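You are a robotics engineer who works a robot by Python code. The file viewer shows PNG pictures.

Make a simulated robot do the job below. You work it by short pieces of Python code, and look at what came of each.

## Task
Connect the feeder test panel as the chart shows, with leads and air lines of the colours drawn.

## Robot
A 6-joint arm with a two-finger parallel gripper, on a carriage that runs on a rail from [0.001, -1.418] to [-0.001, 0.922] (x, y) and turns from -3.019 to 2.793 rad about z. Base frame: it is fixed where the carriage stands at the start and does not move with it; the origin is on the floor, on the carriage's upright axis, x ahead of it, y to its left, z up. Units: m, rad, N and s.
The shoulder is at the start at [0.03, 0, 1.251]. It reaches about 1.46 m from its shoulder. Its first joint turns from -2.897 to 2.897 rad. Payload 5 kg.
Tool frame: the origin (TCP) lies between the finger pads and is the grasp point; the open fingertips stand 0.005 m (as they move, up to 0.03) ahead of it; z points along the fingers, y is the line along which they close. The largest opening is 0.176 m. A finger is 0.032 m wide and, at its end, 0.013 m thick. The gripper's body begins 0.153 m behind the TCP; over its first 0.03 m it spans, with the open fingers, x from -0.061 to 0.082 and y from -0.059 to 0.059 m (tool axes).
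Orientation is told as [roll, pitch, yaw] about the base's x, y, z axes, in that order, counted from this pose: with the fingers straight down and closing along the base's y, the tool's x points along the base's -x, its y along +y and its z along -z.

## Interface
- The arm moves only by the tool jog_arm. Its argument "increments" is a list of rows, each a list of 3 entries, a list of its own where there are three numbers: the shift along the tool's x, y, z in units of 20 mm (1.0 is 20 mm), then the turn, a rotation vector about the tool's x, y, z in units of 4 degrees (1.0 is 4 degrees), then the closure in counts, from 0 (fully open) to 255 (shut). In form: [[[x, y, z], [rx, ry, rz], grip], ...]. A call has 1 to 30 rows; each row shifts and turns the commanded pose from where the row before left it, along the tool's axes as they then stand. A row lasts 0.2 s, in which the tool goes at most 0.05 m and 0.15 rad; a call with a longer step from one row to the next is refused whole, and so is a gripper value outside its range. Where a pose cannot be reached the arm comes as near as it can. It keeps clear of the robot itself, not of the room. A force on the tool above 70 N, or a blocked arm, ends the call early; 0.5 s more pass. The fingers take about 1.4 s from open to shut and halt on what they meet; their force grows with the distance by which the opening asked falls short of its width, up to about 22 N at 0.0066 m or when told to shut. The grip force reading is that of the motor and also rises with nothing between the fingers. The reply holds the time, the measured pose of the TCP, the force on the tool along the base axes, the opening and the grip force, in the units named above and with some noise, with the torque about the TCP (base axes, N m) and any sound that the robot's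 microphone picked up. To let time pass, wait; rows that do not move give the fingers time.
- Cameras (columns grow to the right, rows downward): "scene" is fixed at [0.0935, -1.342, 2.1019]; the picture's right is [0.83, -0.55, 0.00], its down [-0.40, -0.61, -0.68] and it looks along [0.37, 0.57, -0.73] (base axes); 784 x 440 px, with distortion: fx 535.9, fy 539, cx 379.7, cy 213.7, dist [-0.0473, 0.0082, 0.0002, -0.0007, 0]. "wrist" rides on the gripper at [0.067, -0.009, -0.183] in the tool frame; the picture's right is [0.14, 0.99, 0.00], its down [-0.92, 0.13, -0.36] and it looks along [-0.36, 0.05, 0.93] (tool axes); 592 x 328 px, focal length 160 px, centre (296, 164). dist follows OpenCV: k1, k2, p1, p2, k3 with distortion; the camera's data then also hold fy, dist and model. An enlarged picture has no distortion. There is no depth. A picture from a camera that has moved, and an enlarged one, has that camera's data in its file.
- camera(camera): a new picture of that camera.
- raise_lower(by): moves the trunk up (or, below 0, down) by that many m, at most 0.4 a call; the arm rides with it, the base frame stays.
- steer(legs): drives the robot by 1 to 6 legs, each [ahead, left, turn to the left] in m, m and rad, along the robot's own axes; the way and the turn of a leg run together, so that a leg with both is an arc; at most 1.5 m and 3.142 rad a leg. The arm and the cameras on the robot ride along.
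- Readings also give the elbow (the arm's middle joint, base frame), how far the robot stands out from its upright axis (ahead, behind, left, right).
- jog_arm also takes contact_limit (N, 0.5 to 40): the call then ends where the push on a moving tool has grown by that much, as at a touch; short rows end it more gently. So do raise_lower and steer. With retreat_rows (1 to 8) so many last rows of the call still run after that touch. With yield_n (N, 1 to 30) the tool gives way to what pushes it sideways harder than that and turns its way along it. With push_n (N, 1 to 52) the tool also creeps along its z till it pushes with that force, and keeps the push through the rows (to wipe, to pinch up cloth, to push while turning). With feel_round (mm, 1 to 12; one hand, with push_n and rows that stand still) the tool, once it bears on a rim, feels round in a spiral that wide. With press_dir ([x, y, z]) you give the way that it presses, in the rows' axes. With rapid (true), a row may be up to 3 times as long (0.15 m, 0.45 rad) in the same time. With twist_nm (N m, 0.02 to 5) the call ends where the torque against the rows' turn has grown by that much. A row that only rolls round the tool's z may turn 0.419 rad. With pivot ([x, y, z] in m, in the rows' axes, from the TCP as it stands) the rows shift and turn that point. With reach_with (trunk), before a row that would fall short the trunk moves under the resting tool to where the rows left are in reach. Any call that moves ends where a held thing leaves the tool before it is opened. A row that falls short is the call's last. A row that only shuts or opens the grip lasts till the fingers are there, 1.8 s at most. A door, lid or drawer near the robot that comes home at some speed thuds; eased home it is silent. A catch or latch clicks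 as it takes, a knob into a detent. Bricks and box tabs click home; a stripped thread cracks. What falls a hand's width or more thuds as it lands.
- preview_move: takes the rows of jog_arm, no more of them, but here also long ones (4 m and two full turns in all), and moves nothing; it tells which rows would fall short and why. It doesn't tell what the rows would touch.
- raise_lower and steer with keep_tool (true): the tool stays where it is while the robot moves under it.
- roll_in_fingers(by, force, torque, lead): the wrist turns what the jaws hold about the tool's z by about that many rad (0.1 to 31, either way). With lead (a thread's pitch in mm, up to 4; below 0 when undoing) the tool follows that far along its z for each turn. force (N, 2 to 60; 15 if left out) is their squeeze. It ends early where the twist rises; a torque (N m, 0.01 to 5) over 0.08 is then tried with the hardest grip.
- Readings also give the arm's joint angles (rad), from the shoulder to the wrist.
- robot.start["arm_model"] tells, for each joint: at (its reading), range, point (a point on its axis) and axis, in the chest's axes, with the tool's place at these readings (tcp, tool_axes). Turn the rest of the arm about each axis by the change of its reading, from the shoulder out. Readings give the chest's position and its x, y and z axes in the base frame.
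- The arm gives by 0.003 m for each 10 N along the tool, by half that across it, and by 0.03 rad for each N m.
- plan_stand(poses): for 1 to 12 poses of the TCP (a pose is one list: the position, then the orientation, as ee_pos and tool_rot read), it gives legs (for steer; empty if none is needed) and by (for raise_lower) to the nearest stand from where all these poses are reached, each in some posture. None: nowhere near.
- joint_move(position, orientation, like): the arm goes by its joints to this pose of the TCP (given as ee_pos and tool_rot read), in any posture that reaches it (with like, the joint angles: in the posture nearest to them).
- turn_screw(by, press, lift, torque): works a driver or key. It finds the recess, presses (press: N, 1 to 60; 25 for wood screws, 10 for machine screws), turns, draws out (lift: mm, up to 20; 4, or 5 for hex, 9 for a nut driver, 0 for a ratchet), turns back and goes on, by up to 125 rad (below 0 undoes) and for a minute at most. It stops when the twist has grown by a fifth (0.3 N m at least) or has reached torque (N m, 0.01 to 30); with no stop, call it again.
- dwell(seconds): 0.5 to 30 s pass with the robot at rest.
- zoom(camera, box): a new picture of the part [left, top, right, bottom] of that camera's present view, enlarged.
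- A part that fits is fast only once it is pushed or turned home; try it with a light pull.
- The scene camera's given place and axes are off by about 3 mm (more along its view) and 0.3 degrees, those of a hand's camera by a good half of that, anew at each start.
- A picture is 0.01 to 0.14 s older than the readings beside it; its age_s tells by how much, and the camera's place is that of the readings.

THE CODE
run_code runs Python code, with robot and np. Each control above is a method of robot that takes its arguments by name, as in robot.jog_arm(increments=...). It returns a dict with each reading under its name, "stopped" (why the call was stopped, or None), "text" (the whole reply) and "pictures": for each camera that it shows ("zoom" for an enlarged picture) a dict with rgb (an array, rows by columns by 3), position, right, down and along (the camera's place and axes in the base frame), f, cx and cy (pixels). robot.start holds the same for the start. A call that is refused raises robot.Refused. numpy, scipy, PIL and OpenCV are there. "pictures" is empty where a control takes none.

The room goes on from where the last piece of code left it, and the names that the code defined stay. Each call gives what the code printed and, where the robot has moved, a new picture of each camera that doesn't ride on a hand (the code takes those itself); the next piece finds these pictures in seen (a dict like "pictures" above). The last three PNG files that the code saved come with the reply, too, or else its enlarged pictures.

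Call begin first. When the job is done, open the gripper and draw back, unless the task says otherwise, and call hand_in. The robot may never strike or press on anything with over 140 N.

Request:
begin()

```text
The code runs in /workdir/runs/start0.
clock: 0.0
ee_pos: [0.1796, -0.6368, 1.3335]
tool_rot: [0.001, 0.0, 0.0]
contact_force: [0.6, -1.1, 0.2]
wrist_torque: [0.02, 0.01, 0.04]
gripper_width: 0.1761
gripper_force: 0.0
joint angles: [1.34, 0.283, 0.0, 1.81, 0.0, 1.047, -1.34]
elbow: [0.0793, -0.2213, 1.862]
trunk travel left (down, up): [-0.218, 0.132]
robot x, y, heading: [-0.0003, 0.0019, 0.006]
stands out: [0.247, 0.247, 1.152, 1.648]
chest position: [-0.0002, 0.0012, 1.2501]
chest axes: [[1.0, 0.0, 0.0], [0.0, 1.0, 0.0], [0.0, 0.0, 1.0]]
at 0 s; pictures: scene
```

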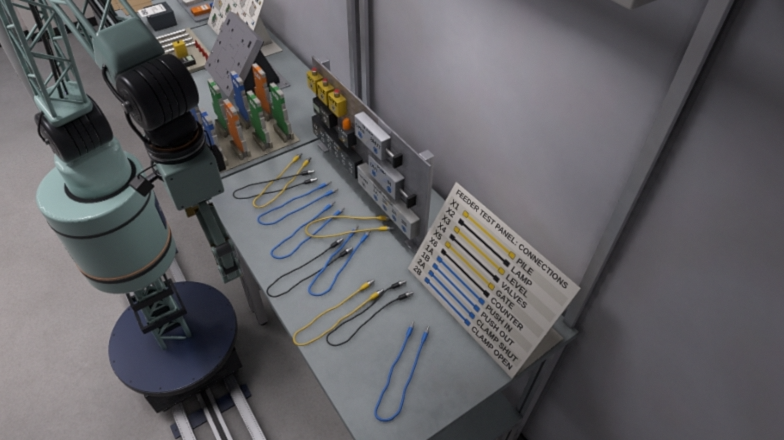

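```python
from PIL import Image
import json
print({k:v for k,v in robot.start.items() if k not in ('pictures','text')})
def save(p,name,scale=1):
    im=Image.fromarray(np.asarray(p['rgb']).astype(np.uint8))
    if scale!=1: im=im.resize((int(im.width*scale),int(im.height*scale)),Image.LANCZOS)
    im.save(name)
z=robot.zoom(camera='scene',box=[400,170,600,390]); save(z['pictures']['zoom'],'a.png')
print({k:v for k,v in z['pictures']['zoom'].items() if k!='rgb'}, z['pictures']['zoom']['rgb'].shape)
z=robot.zoom(camera='scene',box=[280,50,460,260]); save(z['pictures']['zoom'],'b.png')
z=robot.zoom(camera='scene',box=[220,140,460,430]); save(z['pictures']['zoom'],'c.png')
```

```text
{'stopped': None, 'clock': 0.0, 'ee_pos': [0.1796, -0.6368, 1.3335], 'tool_rot': [0.001, 0.0, 0.0], 'contact_force': [0.6, -1.1, 0.2], 'wrist_torque': [0.02, 0.01, 0.04], 'gripper_width': 0.1761, 'gripper_force': 0.0, 'joint angles': [1.34, 0.283, 0.0, 1.81, 0.0, 1.047, -1.34], 'elbow': [0.0793, -0.2213, 1.862], 'trunk travel left (down, up)': [-0.218, 0.132], 'robot x, y, heading': [-0.0003, 0.0019, 0.006], 'stands out': [0.247, 0.247, 1.152, 1.648], 'chest position': [-0.0002, 0.0012, 1.2501], 'chest axes': [[1.0, 0.0, 0.0], [0.0, 1.0, 0.0], [0.0, 0.0, 1.0]], 'arm_model': {'at': [1.33989, 0.28292, 0.0, 1.81078, -0.00035, 1.04755, -1.33989], 'range': [[-2.86234, 2.86234], [-1.46608, 2.05949], [0.0, 0.0], [0.03491, 2.56563], [-2.86234, 2.86234], [-2.00713, 2.00713], [-3.00197, 3.00197]], 'point': [[0.03, 0.0, -0.178], [0.03, 0.0, 0.0], [0.0424, -0.053, 0.1871], [0.0814, -0.2186, 0.6112], [0.1164, -0.3675, 0.575], [0.1798, -0.6372, 0.4153], [0.1797, -0.6373, 0.3453]], 'axis': [[0.0, 0.0, -1.0], [0.9735, 0.2288, 0.0], [0.0, 0.0, 0.0], [0.9735, 0.2288, 0.0], [0.1982, -0.8434, -0.4994], [0.9734,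 0.229, -0.0003], [-0.0002, -0.0004, -1.0]], 'slides': [False, False, False, False, False, False, False], 'tcp': [0.1797, -0.6374, 0.0823], 'tool_axes': [[-1.0, -0.0001, 0.0002], [-0.0001, 1.0, -0.0004], [-0.0002, -0.0004, -1.0]]}}
{'position': array([ 0.0935, -1.342 ,  2.1019]), 'right': array([ 0.8343, -0.5513,  0.    ]), 'down': array([-0.4043, -0.6119, -0.6799]), 'along': array([ 0.3748,  0.5672, -0.7333]), 'f': 1073.1, 'cx': 148.0, 'cy': 87.6, 'age_s': 0.035} (443, 784, 3)
at 0 s; pictures: a.png, b.png, c.png
```

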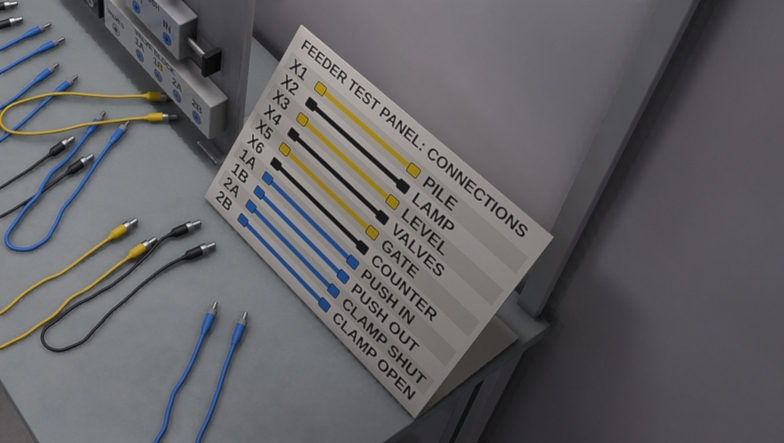

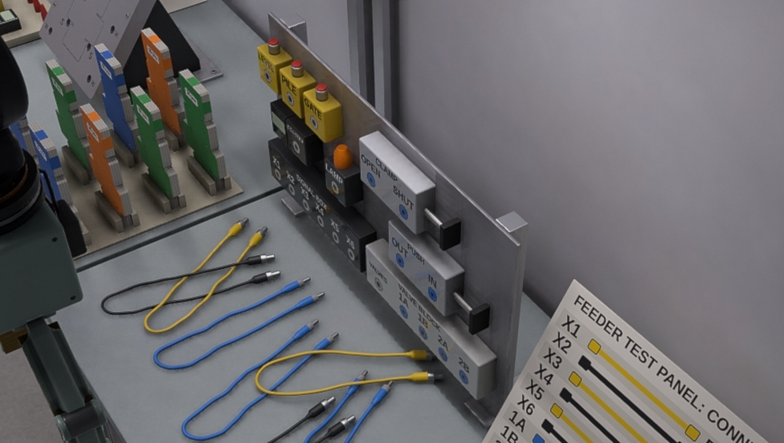

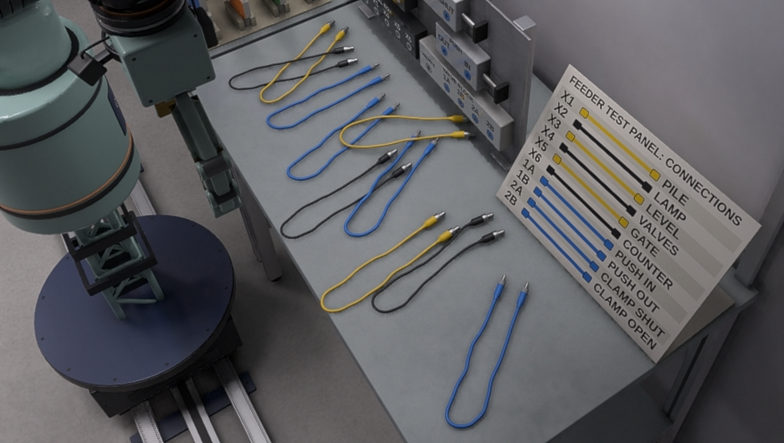

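```python
z=robot.zoom(camera='scene',box=[290,60,420,170]); save(z['pictures']['zoom'],'a.png',1.5)
z=robot.zoom(camera='scene',box=[320,150,450,240]); save(z['pictures']['zoom'],'b.png',1.5)
z=robot.camera(camera='wrist'); save(z['pictures']['wrist'],'c.png',2)
print({k:v for k,v in z['pictures']['wrist'].items() if k!='rgb'})
print({k:v for k,v in robot.start['pictures']['scene'].items() if k!='rgb'})
import time
```

```text
{'position': array([ 0.1131, -0.647 ,  1.5157]), 'right': array([-0.138 ,  0.9904, -0.0012]), 'down': array([0.9229, 0.129 , 0.3625]), 'along': array([ 0.3592,  0.0489, -0.9319]), 'f': 159.9, 'cx': 296.0, 'cy': 164.0, 'age_s': 0.034}
{'position': array([ 0.0935, -1.342 ,  2.1019]), 'right': array([ 0.8343, -0.5513,  0.    ]), 'down': array([-0.4043, -0.6119, -0.6799]), 'along': array([ 0.3748,  0.5672, -0.7333]), 'f': 535.9, 'cx': 379.7, 'cy': 213.7, 'fy': 539.0, 'dist': array([-0.0473,  0.0082,  0.0002, -0.0007,  0.    ]), 'model': 'radial', 'age_s': 0.035}
at 0 s; pictures: a.png, b.png, c.png
```

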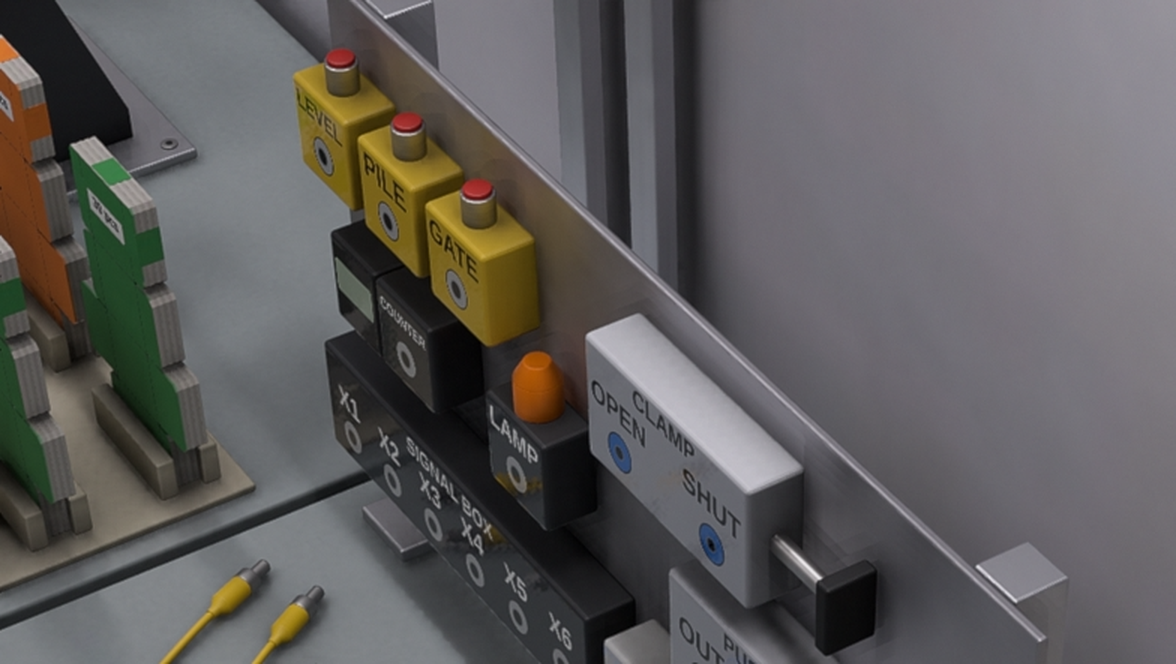

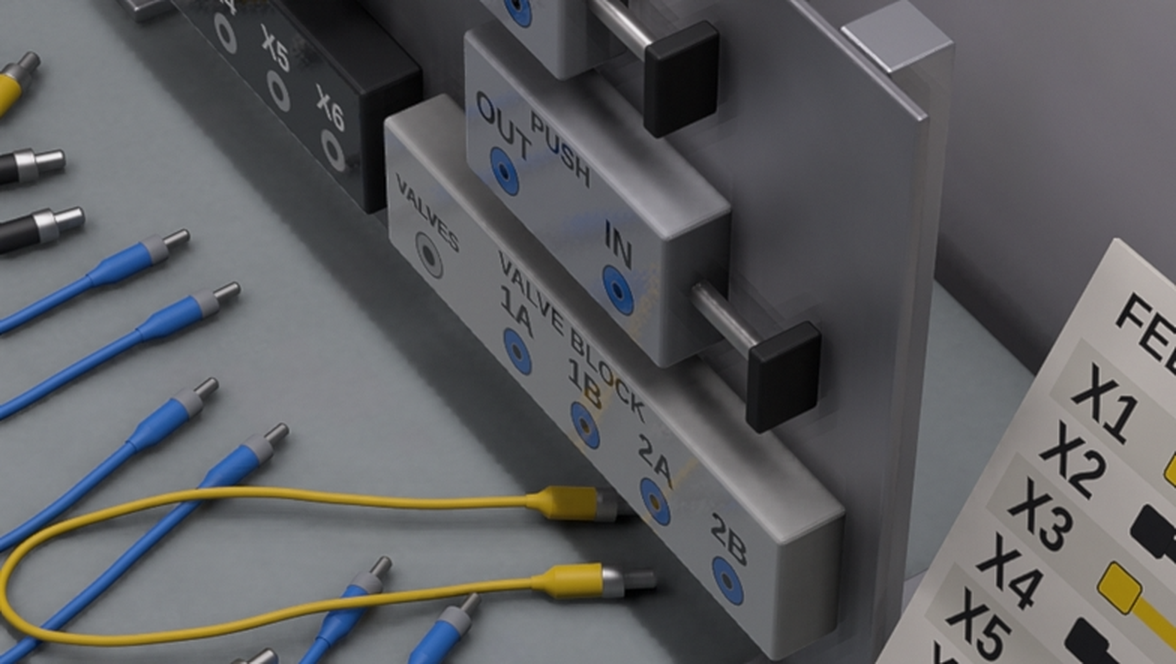

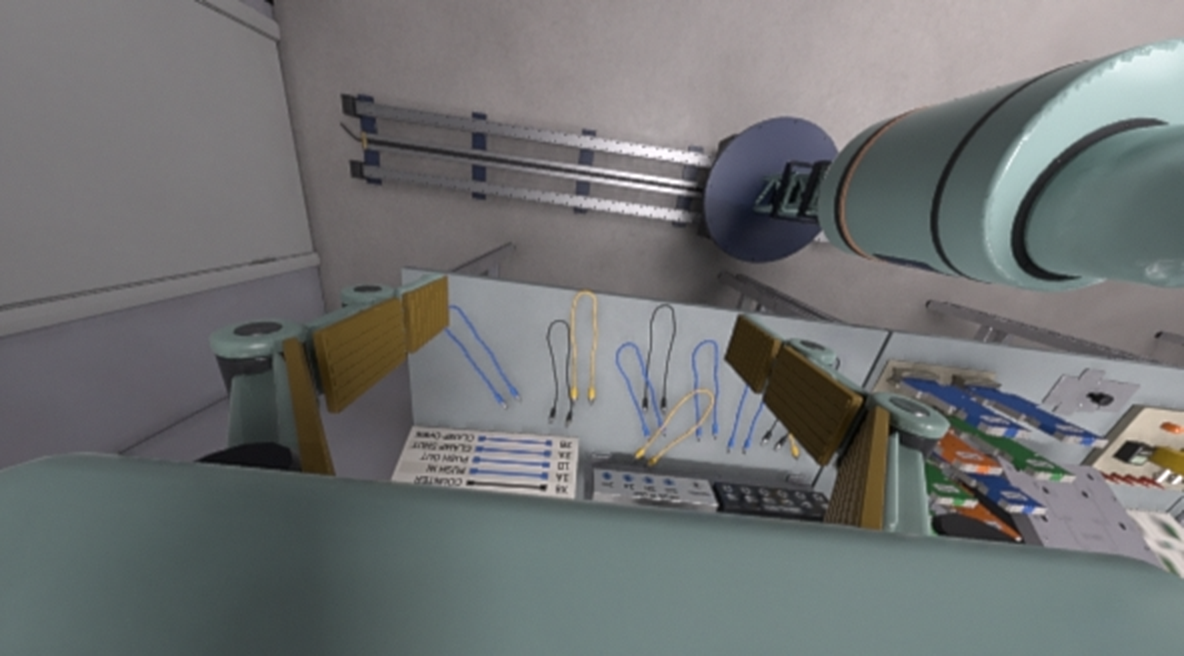

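```python
import cv2
from scipy.spatial.transform import Rotation as Rot
np.set_printoptions(precision=4,suppress=True,linewidth=160)
R0=np.diag([-1.,1,-1])
def rpy2R(r): return Rot.from_euler('xyz',r).as_matrix()@R0
def R2rpy(R): return Rot.from_matrix(R@R0).as_euler('xyz')
def ray(p,u,v):
    if 'dist' in p and p['dist'] is not None:
        K=np.array([[p['f'],0,p['cx']],[0,p.get('fy',p['f']),p['cy']],[0,0,1]])
        x,y=cv2.undistortPoints(np.array([[[u,v]]],float),K,np.array(p['dist'],float))[0,0]
    else:
        x=(u-p['cx'])/p['f']; y=(v-p['cy'])/p.get('fy',p['f'])
    d=np.array(p['right'])*x+np.array(p['down'])*y+np.array(p['along'])
    return np.array(p['position'],float),d/np.linalg.norm(d)
def proj(p,P):
    P=np.asarray(P,float)-np.array(p['position'])
    z=P@np.array(p['along']); x=P@np.array(p['right'])/z; y=P@np.array(p['down'])/z
    if 'dist' in p and p['dist'] is not None:
        k1,k2,p1,p2,k3=p['dist']; r2=x*x+y*y; s=1+k1*r2+k2*r2*r2+k3*r2**3
        x,y=x*s+2*p1*x*y+p2*(r2+2*x*x), y*s+p1*(r2+2*y*y)+2*p2*x*y
    return np.stack([p['cx']+p['f']*x,p['cy']+p.get('fy',p['f'])*y],-1)
def tri(rays):
    A=np.zeros((3,3));b=np.zeros(3)
    for o,d in rays:
        M=np.eye(3)-np.outer(d,d);A+=M;b+=M@o
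    P=np.linalg.solve(A,b)
    return P,[float(np.linalg.norm(np.cross(P-o,d))) for o,d in rays]
def onplane(p,u,v,ax,val):
    o,d=ray(p,u,v); return o+d*(val-o[ax])/d[ax]
S0=robot.start['pictures']['scene']; W0=z['pictures']['wrist']
for s,w in [((428,329),(505/2,408/2)),((376,287),(573/2,403/2)),((411,296),(553/2,423/2)),((385,422),(453/2,306/2)),((408,270),(577/2,443/2))]:
    print(tri([ray(S0,*s),ray(W0,*w)]))
```

```text
(array([ 0.6082, -0.7947,  0.8543]), [0.0012361240692370372, 0.0012361240692370025])
(array([ 0.5496, -0.63  ,  0.8904]), [0.004838466594818499, 0.004838466594818417])
(array([ 0.6407, -0.6757,  0.8425]), [0.003129879623981779, 0.00312987962398194])
(array([ 0.3768, -0.9291,  0.8236]), [0.006024788442176334, 0.006024788442176424])
(array([ 0.6766, -0.6091,  0.8635]), [0.0035368088260038046, 0.00353680882600381])
at 0 s; pictures: none, as the robot has not moved
```

```python
AM=robot.start['arm_model']
Q0=np.array(AM['at']); PT=np.array(AM['point']); AX=np.array(AM['axis']); RG=np.array(AM['range'])
TCP0=np.array(AM['tcp']); TA0=np.array(AM['tool_axes']).T
IDX=[0,1,3,4,5,6]
def fk(q,chest=np.array([0,0.0012,1.2501]),cR=np.eye(3),pts=False):
    R=np.eye(3); t=np.zeros(3); L=[]
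    for i in range(7):
        L.append(chest+cR@(R@PT[i]+t))
        if i==2: continue
        Ri=Rot.from_rotvec(AX[i]/np.linalg.norm(AX[i])*(q[i]-Q0[i])).as_matrix()
        t=R@(PT[i]-Ri@PT[i])+t; R=R@Ri
    p=chest+cR@(R@TCP0+t); Rt=cR@R@TA0
    return (p,Rt,np.array(L)) if pts else (p,Rt)
from scipy.optimize import least_squares
def ik(p,R,q0,chest=np.array([0,0.0012,1.2501]),cR=np.eye(3)):
    def f(x):
        q=np.zeros(7);q[IDX]=x
        pp,RR=fk(q,chest,cR)
        return np.r_[pp-p,0.3*Rot.from_matrix(RR@R.T).as_rotvec()]
    lo=RG[IDX,0];hi=RG[IDX,1]
    s=least_squares(f,np.clip(np.array(q0)[IDX],lo+1e-4,hi-1e-4),bounds=(lo,hi))
    q=np.zeros(7);q[IDX]=s.x
    return q,np.linalg.norm(s.fun)
for q4 in [1.81,2.2,2.4,2.56]:
    q=Q0.copy();q[3]=q4
    L=fk(q,pts=True)[2]; print(q4,np.linalg.norm(L[5]-L[1]))
for cy in [0,0.3,0.5]:
  print('carriage',cy)
  for P in [(0.6,-0.8,0.86),(0.6,-0.4,0.86),(0.6,-0.05,0.86),(0.7,-0.5,0.92),(0.7,-0.05,0.92),(0.7,-0.05,1.15),(0.7,-0.45,1.15)]:
    q,e=ik(np.array(P),rpy2R([0,-np.pi/4,0]),Q0,np.array([0,cy,1.25]))
    print(P,q.round(2),round(e,4))
```

```text
1.81 0.7755105501423569
2.2 0.6095512764326598
2.4 0.5174472708429017
2.56 0.44206924962508576
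carriage 0
(0.6, -0.8, 0.86) [ 1.17  1.13  0.    1.52  1.43  0.72 -2.42] 0.0
(0.6, -0.4, 0.86) [ 0.9   0.95  0.    2.24  2.11  0.75 -3.  ] 0.049
(0.6, -0.05, 0.86) [ 0.21  0.98  0.    2.57  2.86  1.05 -3.  ] 0.0857
(0.7, -0.5, 0.92) [ 0.86  0.91  0.    2.07  2.14  0.69 -2.95] 0.0
(0.7, -0.05, 0.92) [ 0.18  0.86  0.    2.5   2.86  0.94 -3.  ] 0.05
(0.7, -0.05, 1.15) [ 0.11  0.39  0.    2.53 -0.15 -0.56  0.05] 0.0
(0.7, -0.45, 1.15) [ 0.8   0.54  0.    2.13  1.8   0.55 -2.47] 0.0
carriage 0.3
(0.6, -0.8, 0.86) [ 1.27  1.64  0.    0.16  0.82  1.14 -1.53] 0.0251
(0.6, -0.4, 0.86) [ 1.12  1.06  0.    1.77  1.68  0.7  -2.69] 0.0
(0.6, -0.05, 0.86) [ 0.84  0.94  0.    2.29  2.17  0.76 -3.  ] 0.0613
(0.7, -0.5, 0.92) [ 1.07  1.09  0.    1.42  1.34  0.69 -2.2 ] 0.0
(0.7, -0.05, 0.92) [ 0.7   0.87  0.    2.24  2.33  0.73 -3.  ] 0.0257
(0.7, -0.05, 1.15) [ 0.68  0.48  0.    2.28  2.08  0.53 -2.66] 0.0
(0.7, -0.45, 1.15) [ 1.05  0.79  0.    1.54  1.15  0.73 -1.92] 0.0
carriage 0.5
(0.6, -0.8, 0.86) [ 1.29  1.64  0.    0.16  0.85  0.85 -1.56] 0.1619
(0.6, -0.4, 0.86) [ 1.21  1.22  0.    1.23  1.2   0.79 -2.15] 0.0
(0.6, -0.05, 0.86) [ 1.03  1.    0.    2.06  2.01  0.74 -3.  ] 0.0084
(0.7, -0.5, 0.92) [ 1.16  1.39  0.    0.63  0.9   0.97 -1.64] 0.0
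(0.7, -0.05, 0.92) [ 0.9   0.93  0.    1.98  2.01  0.66 -2.84] 0.0
(0.7, -0.05, 1.15) [ 0.9   0.61  0.    1.96  1.55  0.59 -2.27] 0.0
(0.7, -0.45, 1.15) [ 1.14  1.07  0.    0.89  0.87  1.   -1.56] 0.0
at 0 s; pictures: none, as the robot has not moved
```

```python
ST={'r':robot.start,'grip':0}
def upd(r):
    if 'ee_pos' in r: ST['r']=r
    return r
def cur():
    r=ST['r']; return np.array(r['ee_pos'],float), rpy2R(r['tool_rot'])
def brief(r):
    s=f"t={r['clock']:.1f} p={r['ee_pos']} rot={r['tool_rot']} F={r['contact_force']} T={r['wrist_torque']} w={r['gripper_width']} gf={r['gripper_force']} stop={r['stopped']}"
    extra=[l for l in r['text'].split('\n') if not l.startswith(('clock','ee_pos','tool_rot','contact_force','wrist_torque','gripper_','joint angles','elbow','trunk','robot x','stands out','chest'))]
    print(s,extra if extra else '')
def mkrows(p0,Ra,p1,Rb,step=0.03,rstep=0.1,grip=None,nmin=1):
    if grip is None: grip=ST['grip']
    rv=Rot.from_matrix(Ra.T@Rb).as_rotvec()
    n=max(nmin,int(np.ceil(np.linalg.norm(p1-p0)/step-1e-9)),int(np.ceil(np.linalg.norm(rv)/rstep-1e-9)))
    rows=[];R=Ra.copy();d=(p1-p0)/n;dR=Rot.from_rotvec(rv/n).as_matrix()
    for i in range(n):
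        rows.append([(R.T@d/0.02).tolist(),(rv/n/np.radians(4)).tolist(),grip]); R=R@dR
    return rows
def jog(rows,**kw):
    r=None
    for i in range(0,len(rows),30):
        r=upd(robot.jog_arm(increments=rows[i:i+30],**kw))
        if r['stopped']: break
    return r
for i in range(4):
    t=time.time(); r=upd(robot.dwell(seconds=0.5)); brief(r); print(r['robot x, y, heading'],r['chest position'],time.time()-t)
p,R=cur()
rows=mkrows(p,R,np.array([0.45,-0.45,1.25]),rpy2R([0,0,0]))
print(robot.preview_move(increments=rows)['text'])
```

```text
t=0.5 p=[0.1796, -0.6367, 1.3334] rot=[0.001, 0.0, 0.0] F=[-0.6, -0.1, 0.4] T=[0.02, 0.0, -0.01] w=0.1761 gf=0.0 stop=None ['mean force: [-0.61, 0.28, 0.41]']
[-0.0003, 0.0019, 0.006] [-0.0002, 0.0012, 1.2501] 0.2613093852996826
t=1.0 p=[0.1796, -0.6368, 1.3335] rot=[0.001, 0.0, 0.0] F=[0.4, -0.3, 0.0] T=[-0.02, 0.0, -0.03] w=0.1761 gf=0.0 stop=None ['mean force: [0.33, 0.26, -0.32]']
[-0.0003, 0.0019, 0.006] [-0.0002, 0.0012, 1.2501] 0.2623324394226074
t=1.5 p=[0.1796, -0.6368, 1.3335] rot=[0.001, 0.0, 0.0] F=[0.7, -0.1, -0.4] T=[-0.01, 0.01, -0.01] w=0.1761 gf=0.1 stop=None ['mean force: [0.33, 0.16, 0.09]']
[-0.0003, 0.0019, 0.006] [-0.0002, 0.0012, 1.2501] 0.2521049976348877
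t=2.0 p=[0.1796, -0.6368, 1.3335] rot=[0.001, 0.0, 0.0] F=[-1.0, -0.3, -0.3] T=[0.03, -0.01, 0.03] w=0.1761 gf=0.1 stop=None ['mean force: [0.47, 0.1, 0.1]']
[-0.0003, 0.0019, 0.006] [-0.0002, 0.0012, 1.2501] 0.2479255199432373
every row is in reach
at 2 s; pictures: scene
```

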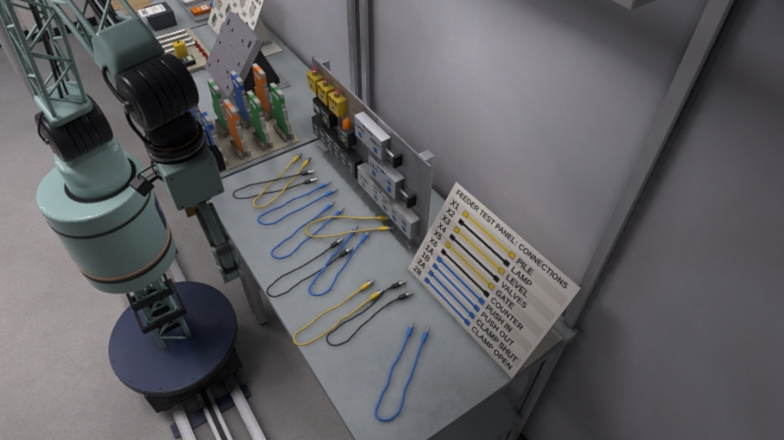

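```python
p,R=cur()
r=jog(mkrows(p,R,np.array([0.52,-0.45,1.15]),rpy2R([0,0,0]))); brief(r); print(r['joint angles'])
t=time.time()
w=robot.camera(camera='wrist')['pictures']['wrist']; save(w,'a.png',2); print(time.time()-t)
t=time.time()
z=robot.zoom(camera='wrist',box=[200,100,398,210])['pictures']['zoom']; save(z,'b.png',2); print(time.time()-t, z['rgb'].shape,{k:v for k,v in z.items() if k!='rgb'})
```

```text
t=5.5 p=[0.5216, -0.4519, 1.1498] rot=[-0.004, 0.009, 0.0] F=[-0.6, 0.3, 0.5] T=[-0.01, -0.07, 0.03] w=0.1761 gf=0.0 stop=None ["joints allow a turn about the tool's z of: [3.665, -2.269]"]
[0.737, 0.461, 0.0, 1.976, -0.014, 0.709, -0.726]
1.2511751651763916
1.0788686275482178 (328, 592, 3) {'position': array([ 0.4555, -0.461 ,  1.3339]), 'right': array([-0.1385,  0.9904, -0.0029]), 'down': array([0.9258, 0.1306, 0.3547]), 'along': array([ 0.3517,  0.0465, -0.935 ]), 'f': 476.7, 'cx': 287.1, 'cy': 190.8, 'age_s': 0.037}
at 5 s; pictures: scene, a.png, b.png
```

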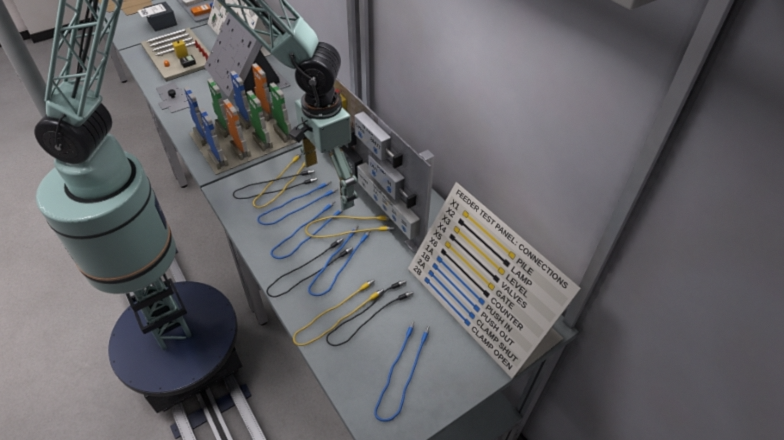

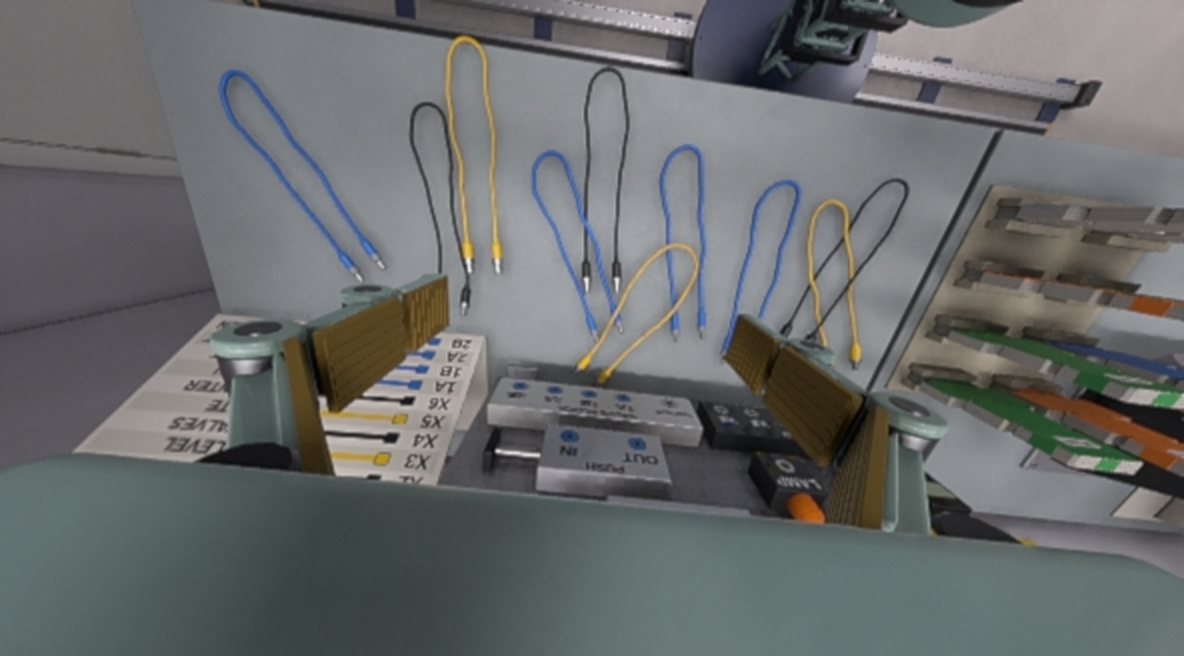

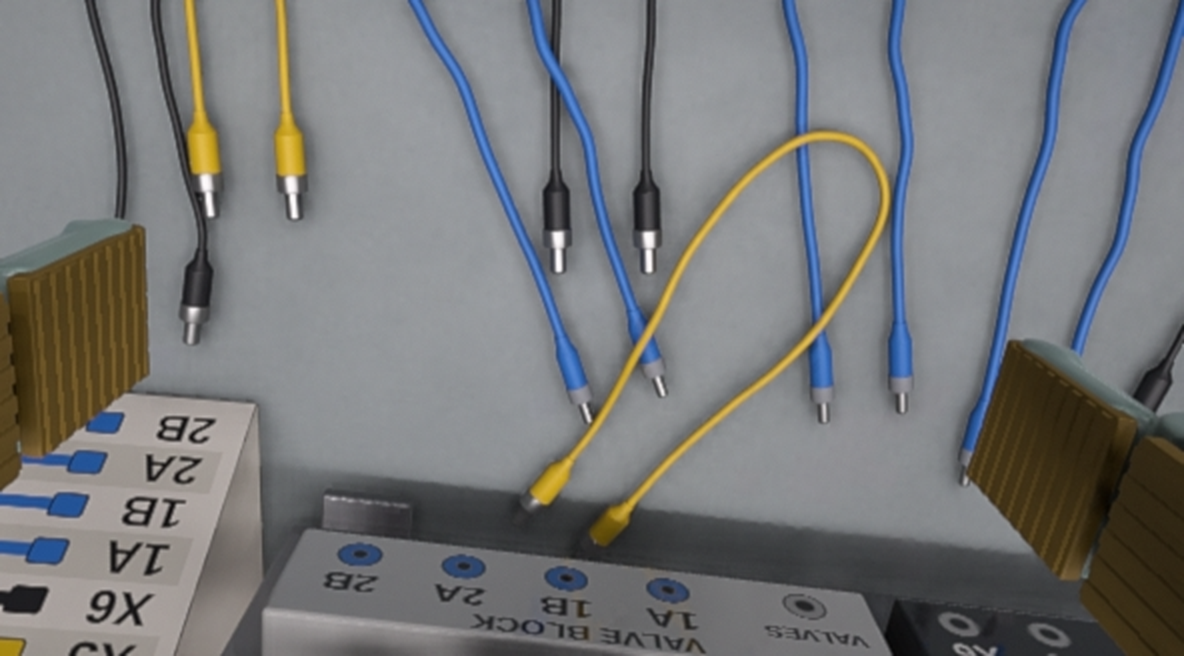

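```python
VIEWS=[]
def chest():
    r=ST['r']; return np.array(r['chest position']), np.array(r['chest axes']).T
def RR(pitch_deg,yaw_deg=0,roll_deg=0): return rpy2R(np.radians([roll_deg,-pitch_deg,yaw_deg]))
tp=np.array([0.54,-0.40,1.12]); tR=RR(45)
q,e=ik(tp,tR,[0.8,0.6,0,2.3,-1.0,-0.6,0.2],*chest()); print(q,e)
qa=np.array(ST['r']['joint angles'])
for s in np.linspace(0,1,6): print(fk(qa+(q-qa)*s)[0])
r=upd(robot.joint_move(position=tp.tolist(),orientation=R2rpy(tR).tolist(),like=q.tolist())); brief(r); print(r['joint angles'],r['elbow'])
w=robot.camera(camera='wrist')['pictures']['wrist']; save(w,'a.png',2)
```

```text
[ 0.9696  0.4816  0.      2.4425 -1.1834 -0.6812  0.2862] 3.0509314227075508e-09
[ 0.5217 -0.4493  1.1497]
[ 0.501  -0.5163  1.1245]
[ 0.5013 -0.5491  1.1113]
[ 0.5162 -0.5402  1.1047]
[ 0.5336 -0.4884  1.1054]
[ 0.5405 -0.3999  1.1199]
t=9.1 p=[0.54, -0.4003, 1.1213] rot=[-0.004, -0.78, 0.0] F=[-0.8, 0.8, -0.3] T=[0.04, -0.04, 0.01] w=0.1761 gf=0.0 stop=None 
[0.965, 0.478, 0.0, 2.445, -1.176, -0.674, 0.284] [0.2227, -0.2774, 1.8086]
at 9 s; pictures: scene, a.png
```

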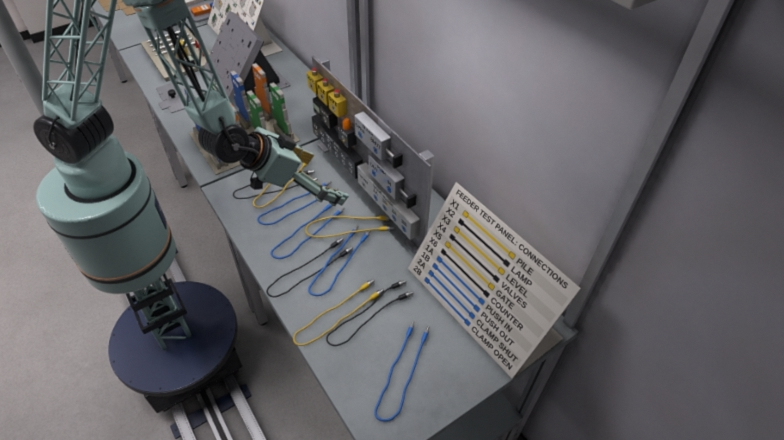

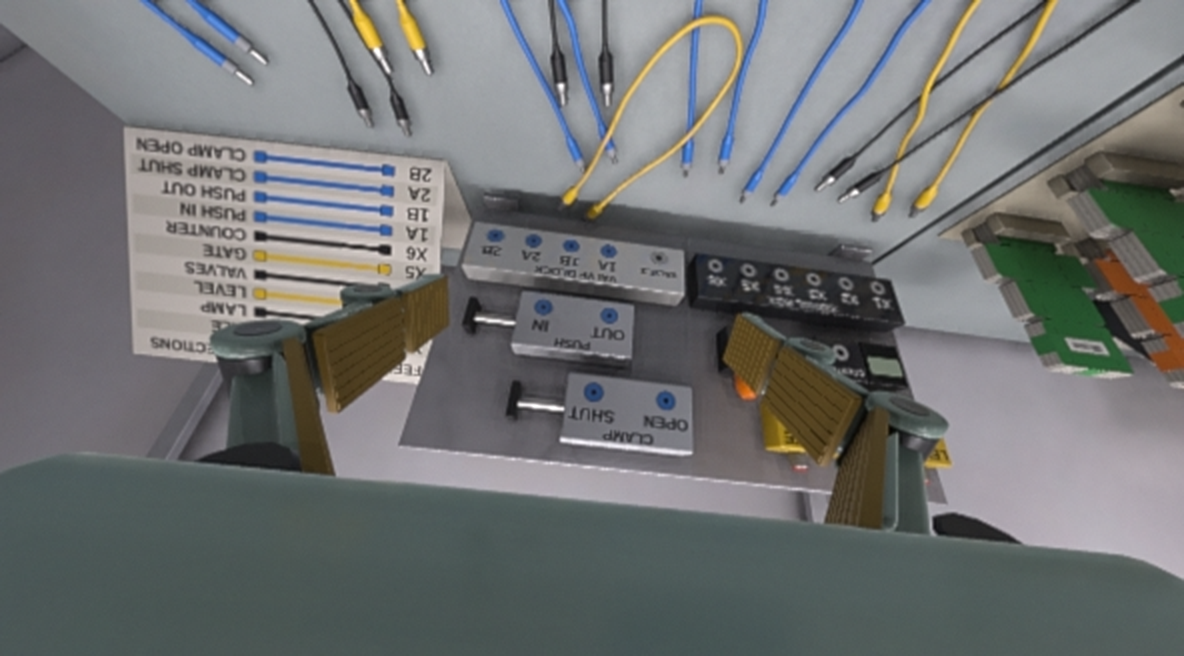

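```python
def zm(cam,box): return robot.zoom(camera=cam,box=[float(b) for b in box])['pictures']['zoom']
SA=zm('scene',[290,60,420,170]); SB=zm('scene',[320,150,450,240])
W1=w
sA={'LEVEL':(323,157),'PILE':(389,222),'GATE':(457,289),'COUNTER':(405,359),'LAMP':(517,475),'OPEN':(620,452),'SHUT':(711,545),'X1':(352,438),'X2':(392,481),'X3':(433,525),'X4':(475,571),'X5':(518,617)}
sB={'X4':(226,33),'X5':(279,91),'X6':(333,151),'VALVES':(429,254),'1A':(517,351),'1B':(585,425),'2A':(655,501),'2B':(728,580),'OUT':(505,171),'IN':(618,290)}
w1={'2B':(495,236),'2A':(533,241),'1B':(571,246),'1A':(609,251),'VALVES':(659,258),'X6':(715,265),'X5':(748,270),'X4':(781,275),'X3':(814,279),'X2':(846,283),'X1':(878,288),'IN':(543,307),'OUT':(609,316),'SHUT':(594,392),'OPEN':(666,400),'COUNTER':(840,352)}
SOCK={}
for k,(u,v) in w1.items():
    rs=[ray(W1,u/2,v/2)]
    if k in sA: rs.append(ray(SA,sA[k][0]/1.5,sA[k][1]/1.5))
    if k in sB: rs.append(ray(SB,sB[k][0]/1.5,sB[k][1]/1.5))
    P,e=tri(rs); SOCK[k]=P; print(k,P,np.round(e,4))
```

```text
2B [ 0.7127 -0.5301  0.9362] [0.0031 0.0031]
2A [ 0.7127 -0.4801  0.9358] [0.0034 0.0034]
1B [ 0.7133 -0.4297  0.9347] [0.0034 0.0034]
1A [ 0.7143 -0.3783  0.9332] [0.0034 0.0034]
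VALVES [ 0.7156 -0.3092  0.932 ] [0.0035 0.0035]
X6 [ 0.7173 -0.2295  0.9289] [0.0035 0.0035]
X5 [ 0.7192 -0.1803  0.9283] [0.0044 0.0026 0.0018]
X4 [ 0.7206 -0.1317  0.9265] [0.0033 0.0017 0.0016]
X3 [ 0.723  -0.0811  0.9224] [0.0021 0.0021]
X2 [ 0.7244 -0.0314  0.9199] [0.0018 0.0018]
X1 [0.7243 0.0163 0.9202] [0.001 0.001]
IN [ 0.7136 -0.4517  1.0296] [0.003 0.003]
OUT [ 0.715  -0.3709  1.0288] [0.0026 0.0026]
SHUT [ 0.715  -0.3803  1.1238] [0.0022 0.0022]
OPEN [ 0.7171 -0.2983  1.1225] [0.0023 0.0023]
COUNTER [ 0.7211 -0.0693  1.032 ] [0.0014 0.0014]
at 9 s; pictures: 021_zoom.png, 022_zoom.png
```

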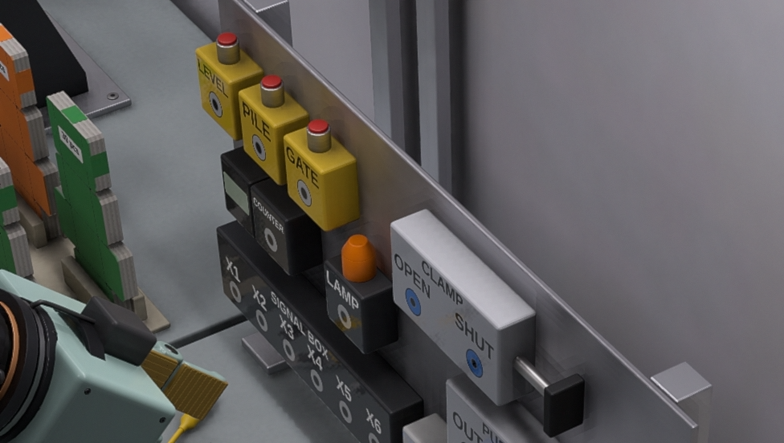

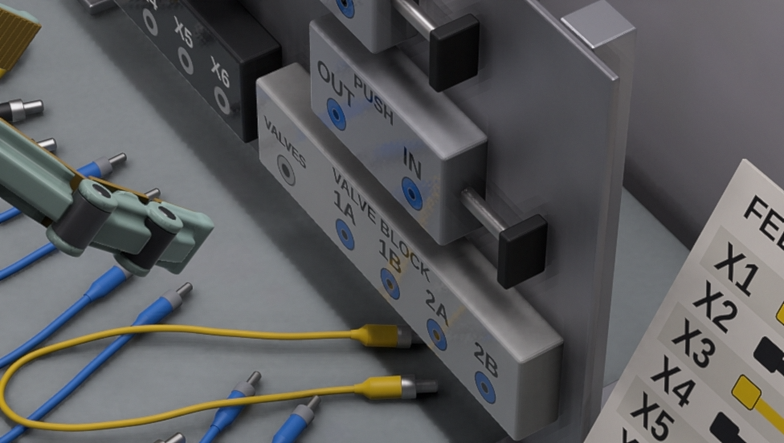

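```python
from scipy import ndimage as ndi
for k in ['LEVEL','PILE','GATE','LAMP']:
    SOCK[k]=onplane(SA,sA[k][0]/1.5,sA[k][1]/1.5,0,0.7205); print(k,SOCK[k])
def wristcam():
    # nominal camera from the present pose
    p,R=cur()
    return dict(position=p+R@CAMP,right=R@CAMR[:,0],down=R@CAMR[:,1],along=R@CAMR[:,2],f=159.9,cx=296.,cy=164.)
p,R=cur()
CAMP=R.T@(np.array(W1['position'])-p); CAMR=R.T@np.stack([W1['right'],W1['down'],W1['along']],1); print(CAMP,CAMR)
def zoomat(cam,P,k=6):
    c=wristcam() if cam=='wrist' else S0
    W,H=(592,328) if cam=='wrist' else (784,440)
    u,v=proj(c,P); w,h=W/k,H/k
    l=min(max(u-w/2,0),W-w); t=min(max(v-h/2,0),H-h)
    z=zm(cam,[l,t,l+w,t+h]); z['tool']=cur(); z['cam']=cam
    return z
def rect(p,C,e1,e2,hw,hh,res):
    a=np.arange(-hw,hw+1e-9,res); b=np.arange(-hh,hh+1e-9,res)
    A,B=np.meshgrid(a,b)
    P=np.asarray(C)+A[...,None]*np.asarray(e1,float)+B[...,None]*np.asarray(e2,float)
    uv=proj(p,P).astype(np.float32)
    return cv2.remap(np.asarray(p['rgb']).astype(np.uint8),uv[...,0]-PXO,uv[...,1]-PXO,cv2.INTER_CUBIC)
PXO=0.5
z1=zoomat('wrist',SOCK['1B']+[0,0,0.03],5); z2=zoomat('wrist',SOCK['X4']+[0,0,0.03],5)
save(z1,'a.png',2)
im=np.vstack([rect(z1,SOCK['1B'],[0,-1,0],[0,0,-1],0.13,0.03,0.0002),rect(z2,SOCK['X4'],[0,-1,0],[0,0,-1],0.13,0.03,0.0002)])
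Image.fromarray(im).save('b.png')
print({k:v for k,v in z1.items() if k!='rgb'})
```

```text
LEVEL [0.7205 0.007  1.1181]
PILE [ 0.7205 -0.0647  1.1186]
GATE [ 0.7205 -0.1351  1.1191]
LAMP [ 0.7205 -0.1861  1.0333]
[ 0.067  -0.0102 -0.181 ] [[ 0.1369 -0.9231 -0.3595]
 [ 0.9906  0.1269  0.0511]
 [-0.0015 -0.3632  0.9318]]
{'position': array([ 0.365 , -0.4098,  1.2029]), 'right': array([-0.0956,  0.9906, -0.098 ]), 'down': array([0.4012, 0.1284, 0.907 ]), 'along': array([ 0.911 ,  0.0474, -0.4097]), 'f': 799.3, 'cx': 353.5, 'cy': 316.0, 'age_s': 0.028, 'tool': (array([ 0.54  , -0.4003,  1.1213]), array([[-0.7109,  0.0028,  0.7033],
       [ 0.    ,  1.    , -0.004 ],
       [-0.7033, -0.0028, -0.7109]])), 'cam': 'wrist'}
at 9 s; pictures: a.png, b.png
```

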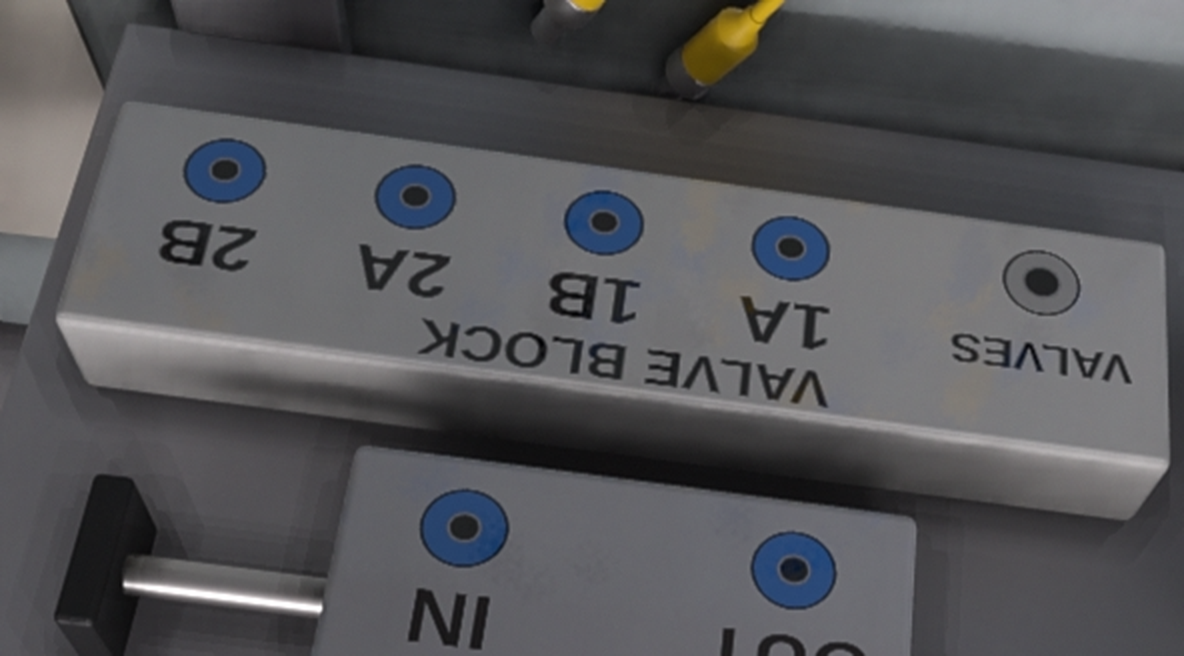

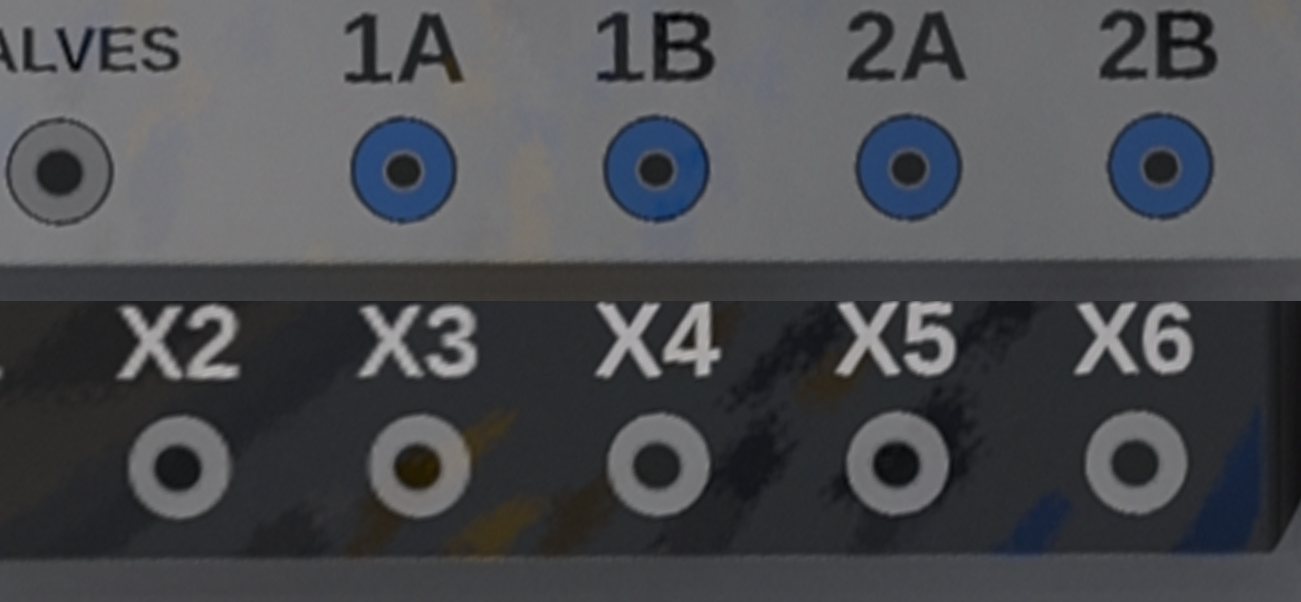

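```python
r=robot.zoom(camera='wrist',box=[200,100,300,155]); print(r.keys()); print(r['text'])
r=upd(robot.dwell(seconds=0.5)); brief(r)
p,R=cur(); z=zm('wrist',[200,100,300,155])
print(R.T@(np.array(z['position'])-p), R.T@np.stack([z['right'],z['down'],z['along']],1))
def findring(p,C,search=0.008,res=0.0002,dbg=False):
    hw=0.013+search
    im=rect(p,C,[0,-1,0],[0,0,-1],hw,hw,res).astype(np.float32)
    n=im.shape[0]; c0=(n-1)/2
    g=ndi.gaussian_filter(im,(1.5,1.5,0))
    th=np.linspace(0,2*np.pi,48,endpoint=False); rs=np.arange(0.001,0.0125,0.0004)/res
    def prof(cx,cy):
        X=cx+rs[:,None]*np.cos(th); Y=cy+rs[:,None]*np.sin(th)
        return np.stack([ndi.map_coordinates(g[...,k],[Y,X],order=1) for k in range(3)],-1)
    def score(c):
        v=prof(*c); d=np.diff(v,axis=0)
        return -(d.mean(1)**2).sum()
    s=search/res; best=min(((score((c0+a,c0+b)),c0+a,c0+b) for a in np.arange(-s,s+1,4) for b in np.arange(-s,s+1,4)))
    from scipy.optimize import minimize
    o=minimize(score,best[1:],method='Nelder-Mead',options=dict(xatol=0.02,fatol=1e-3,initial_simplex=np.array(best[1:])+np.array([[0,0],[2,0],[0,2]])))
    v=prof(*o.x); d=np.diff(v,axis=0); qual=(d.mean(1)**2).sum()/max((d**2).mean(1).sum(),1e-6)
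    P=np.asarray(C)+np.array([0,-(o.x[0]-c0)*res,-(o.x[1]-c0)*res])
    return P,qual
t=time.time()
for k in ['2B','2A','1B','1A','VALVES','IN','OUT']: print(k,findring(z1,SOCK[k]))
print(time.time()-t)
```

```text
dict_keys(['stopped', 'text', '5.92 times; it has an f, cx and cy of its own', 'pictures'])
5.92 times; it has an f, cx and cy of its own
t=9.6 p=[0.5401, -0.4002, 1.1213] rot=[-0.004, -0.78, 0.002] F=[0.6, -0.5, 0.5] T=[0.0, 0.0, 0.0] w=0.1761 gf=0.1 stop=None ['mean force: [-0.15, -0.25, 0.21]']
[ 0.0675 -0.0112 -0.1824] [[ 0.1372 -0.9222 -0.3616]
 [ 0.9905  0.1277  0.0504]
 [-0.0003 -0.3652  0.931 ]]
2B (array([ 0.7127, -0.5315,  0.932 ]), np.float32(0.9606076))
2A (array([ 0.7127, -0.4812,  0.9317]), np.float32(0.9658713))
1B (array([ 0.7133, -0.4308,  0.931 ]), np.float32(0.96282053))
1A (array([ 0.7143, -0.3802,  0.93  ]), np.float32(0.9629214))
VALVES (array([ 0.7156, -0.3109,  0.9286]), np.float32(0.97262824))
IN (array([ 0.7136, -0.4529,  1.0269]), np.float32(0.9729027))
OUT (array([ 0.715 , -0.372 ,  1.0259]), np.float32(0.97026104))
1.4803543090820312
at 10 s; pictures: scene, 025_zoom.png, 027_zoom.png
```

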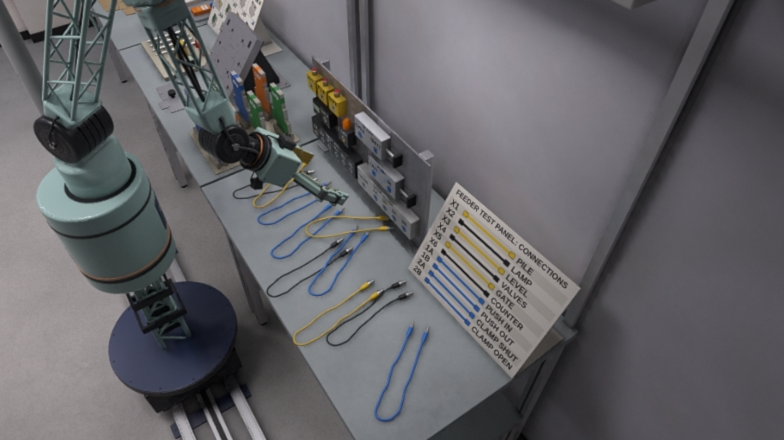

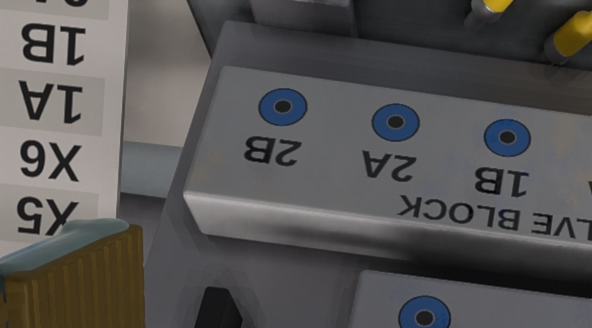

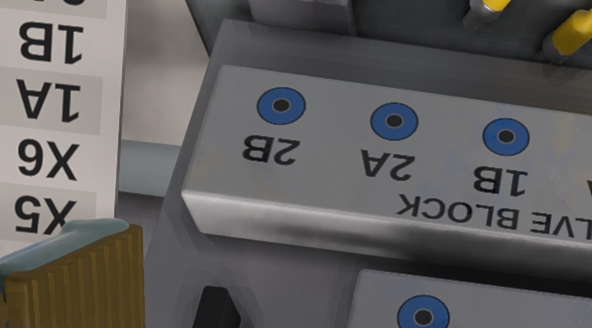

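```python
for i in range(5):
    r=upd(robot.dwell(seconds=0.5)); p,R=cur()
    for j in range(2 if i<2 else 1):
        z=zm('wrist',[200,100,300,155])
        P,q=findring(z,[0.7127,-0.5315,0.932],search=0.003)
        print(r['ee_pos'],r['tool_rot'],z['position'],z['along'],z['right'],P,proj(z,P))
save(z,'a.png')
```

```text
[0.5402, -0.4002, 1.1213] [-0.004, -0.78, 0.002] [ 0.3639 -0.411   1.2035] [ 0.9119  0.0487 -0.4077] [-0.0972  0.9903 -0.0992] [ 0.7127 -0.5333  0.9327] [281.2895 105.5428]
[0.5402, -0.4002, 1.1213] [-0.004, -0.78, 0.002] [ 0.3639 -0.411   1.2035] [ 0.9119  0.0487 -0.4077] [-0.0972  0.9903 -0.0992] [ 0.7127 -0.5333  0.9327] [281.2917 105.5356]
[0.5402, -0.4002, 1.1213] [-0.004, -0.78, 0.002] [ 0.3639 -0.411   1.2035] [ 0.9119  0.0486 -0.4077] [-0.0972  0.9903 -0.0993] [ 0.7127 -0.5333  0.9327] [281.2744 105.5279]
[0.5402, -0.4002, 1.1213] [-0.004, -0.78, 0.002] [ 0.3639 -0.411   1.2035] [ 0.9119  0.0486 -0.4077] [-0.0972  0.9903 -0.0993] [ 0.7127 -0.5333  0.9327] [281.2747 105.5267]
[0.5402, -0.4002, 1.1213] [-0.004, -0.78, 0.002] [ 0.3639 -0.411   1.2035] [ 0.9119  0.0486 -0.4077] [-0.0972  0.9903 -0.0993] [ 0.7127 -0.5333  0.9327] [281.3056 105.5135]
[0.5402, -0.4002, 1.1213] [-0.004, -0.78, 0.002] [ 0.3639 -0.411   1.2035] [ 0.9119  0.0486 -0.4077] [-0.0971  0.9903 -0.0993] [ 0.7127 -0.5333  0.9327] [281.3777 105.5361]
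[0.5401, -0.4002, 1.1213] [-0.004, -0.78, 0.002] [ 0.3638 -0.411   1.2035] [ 0.9119  0.0486 -0.4077] [-0.0972  0.9903 -0.0993] [ 0.7127 -0.5333  0.9326] [281.3496 105.5624]
at 12 s; pictures: scene, a.png
```

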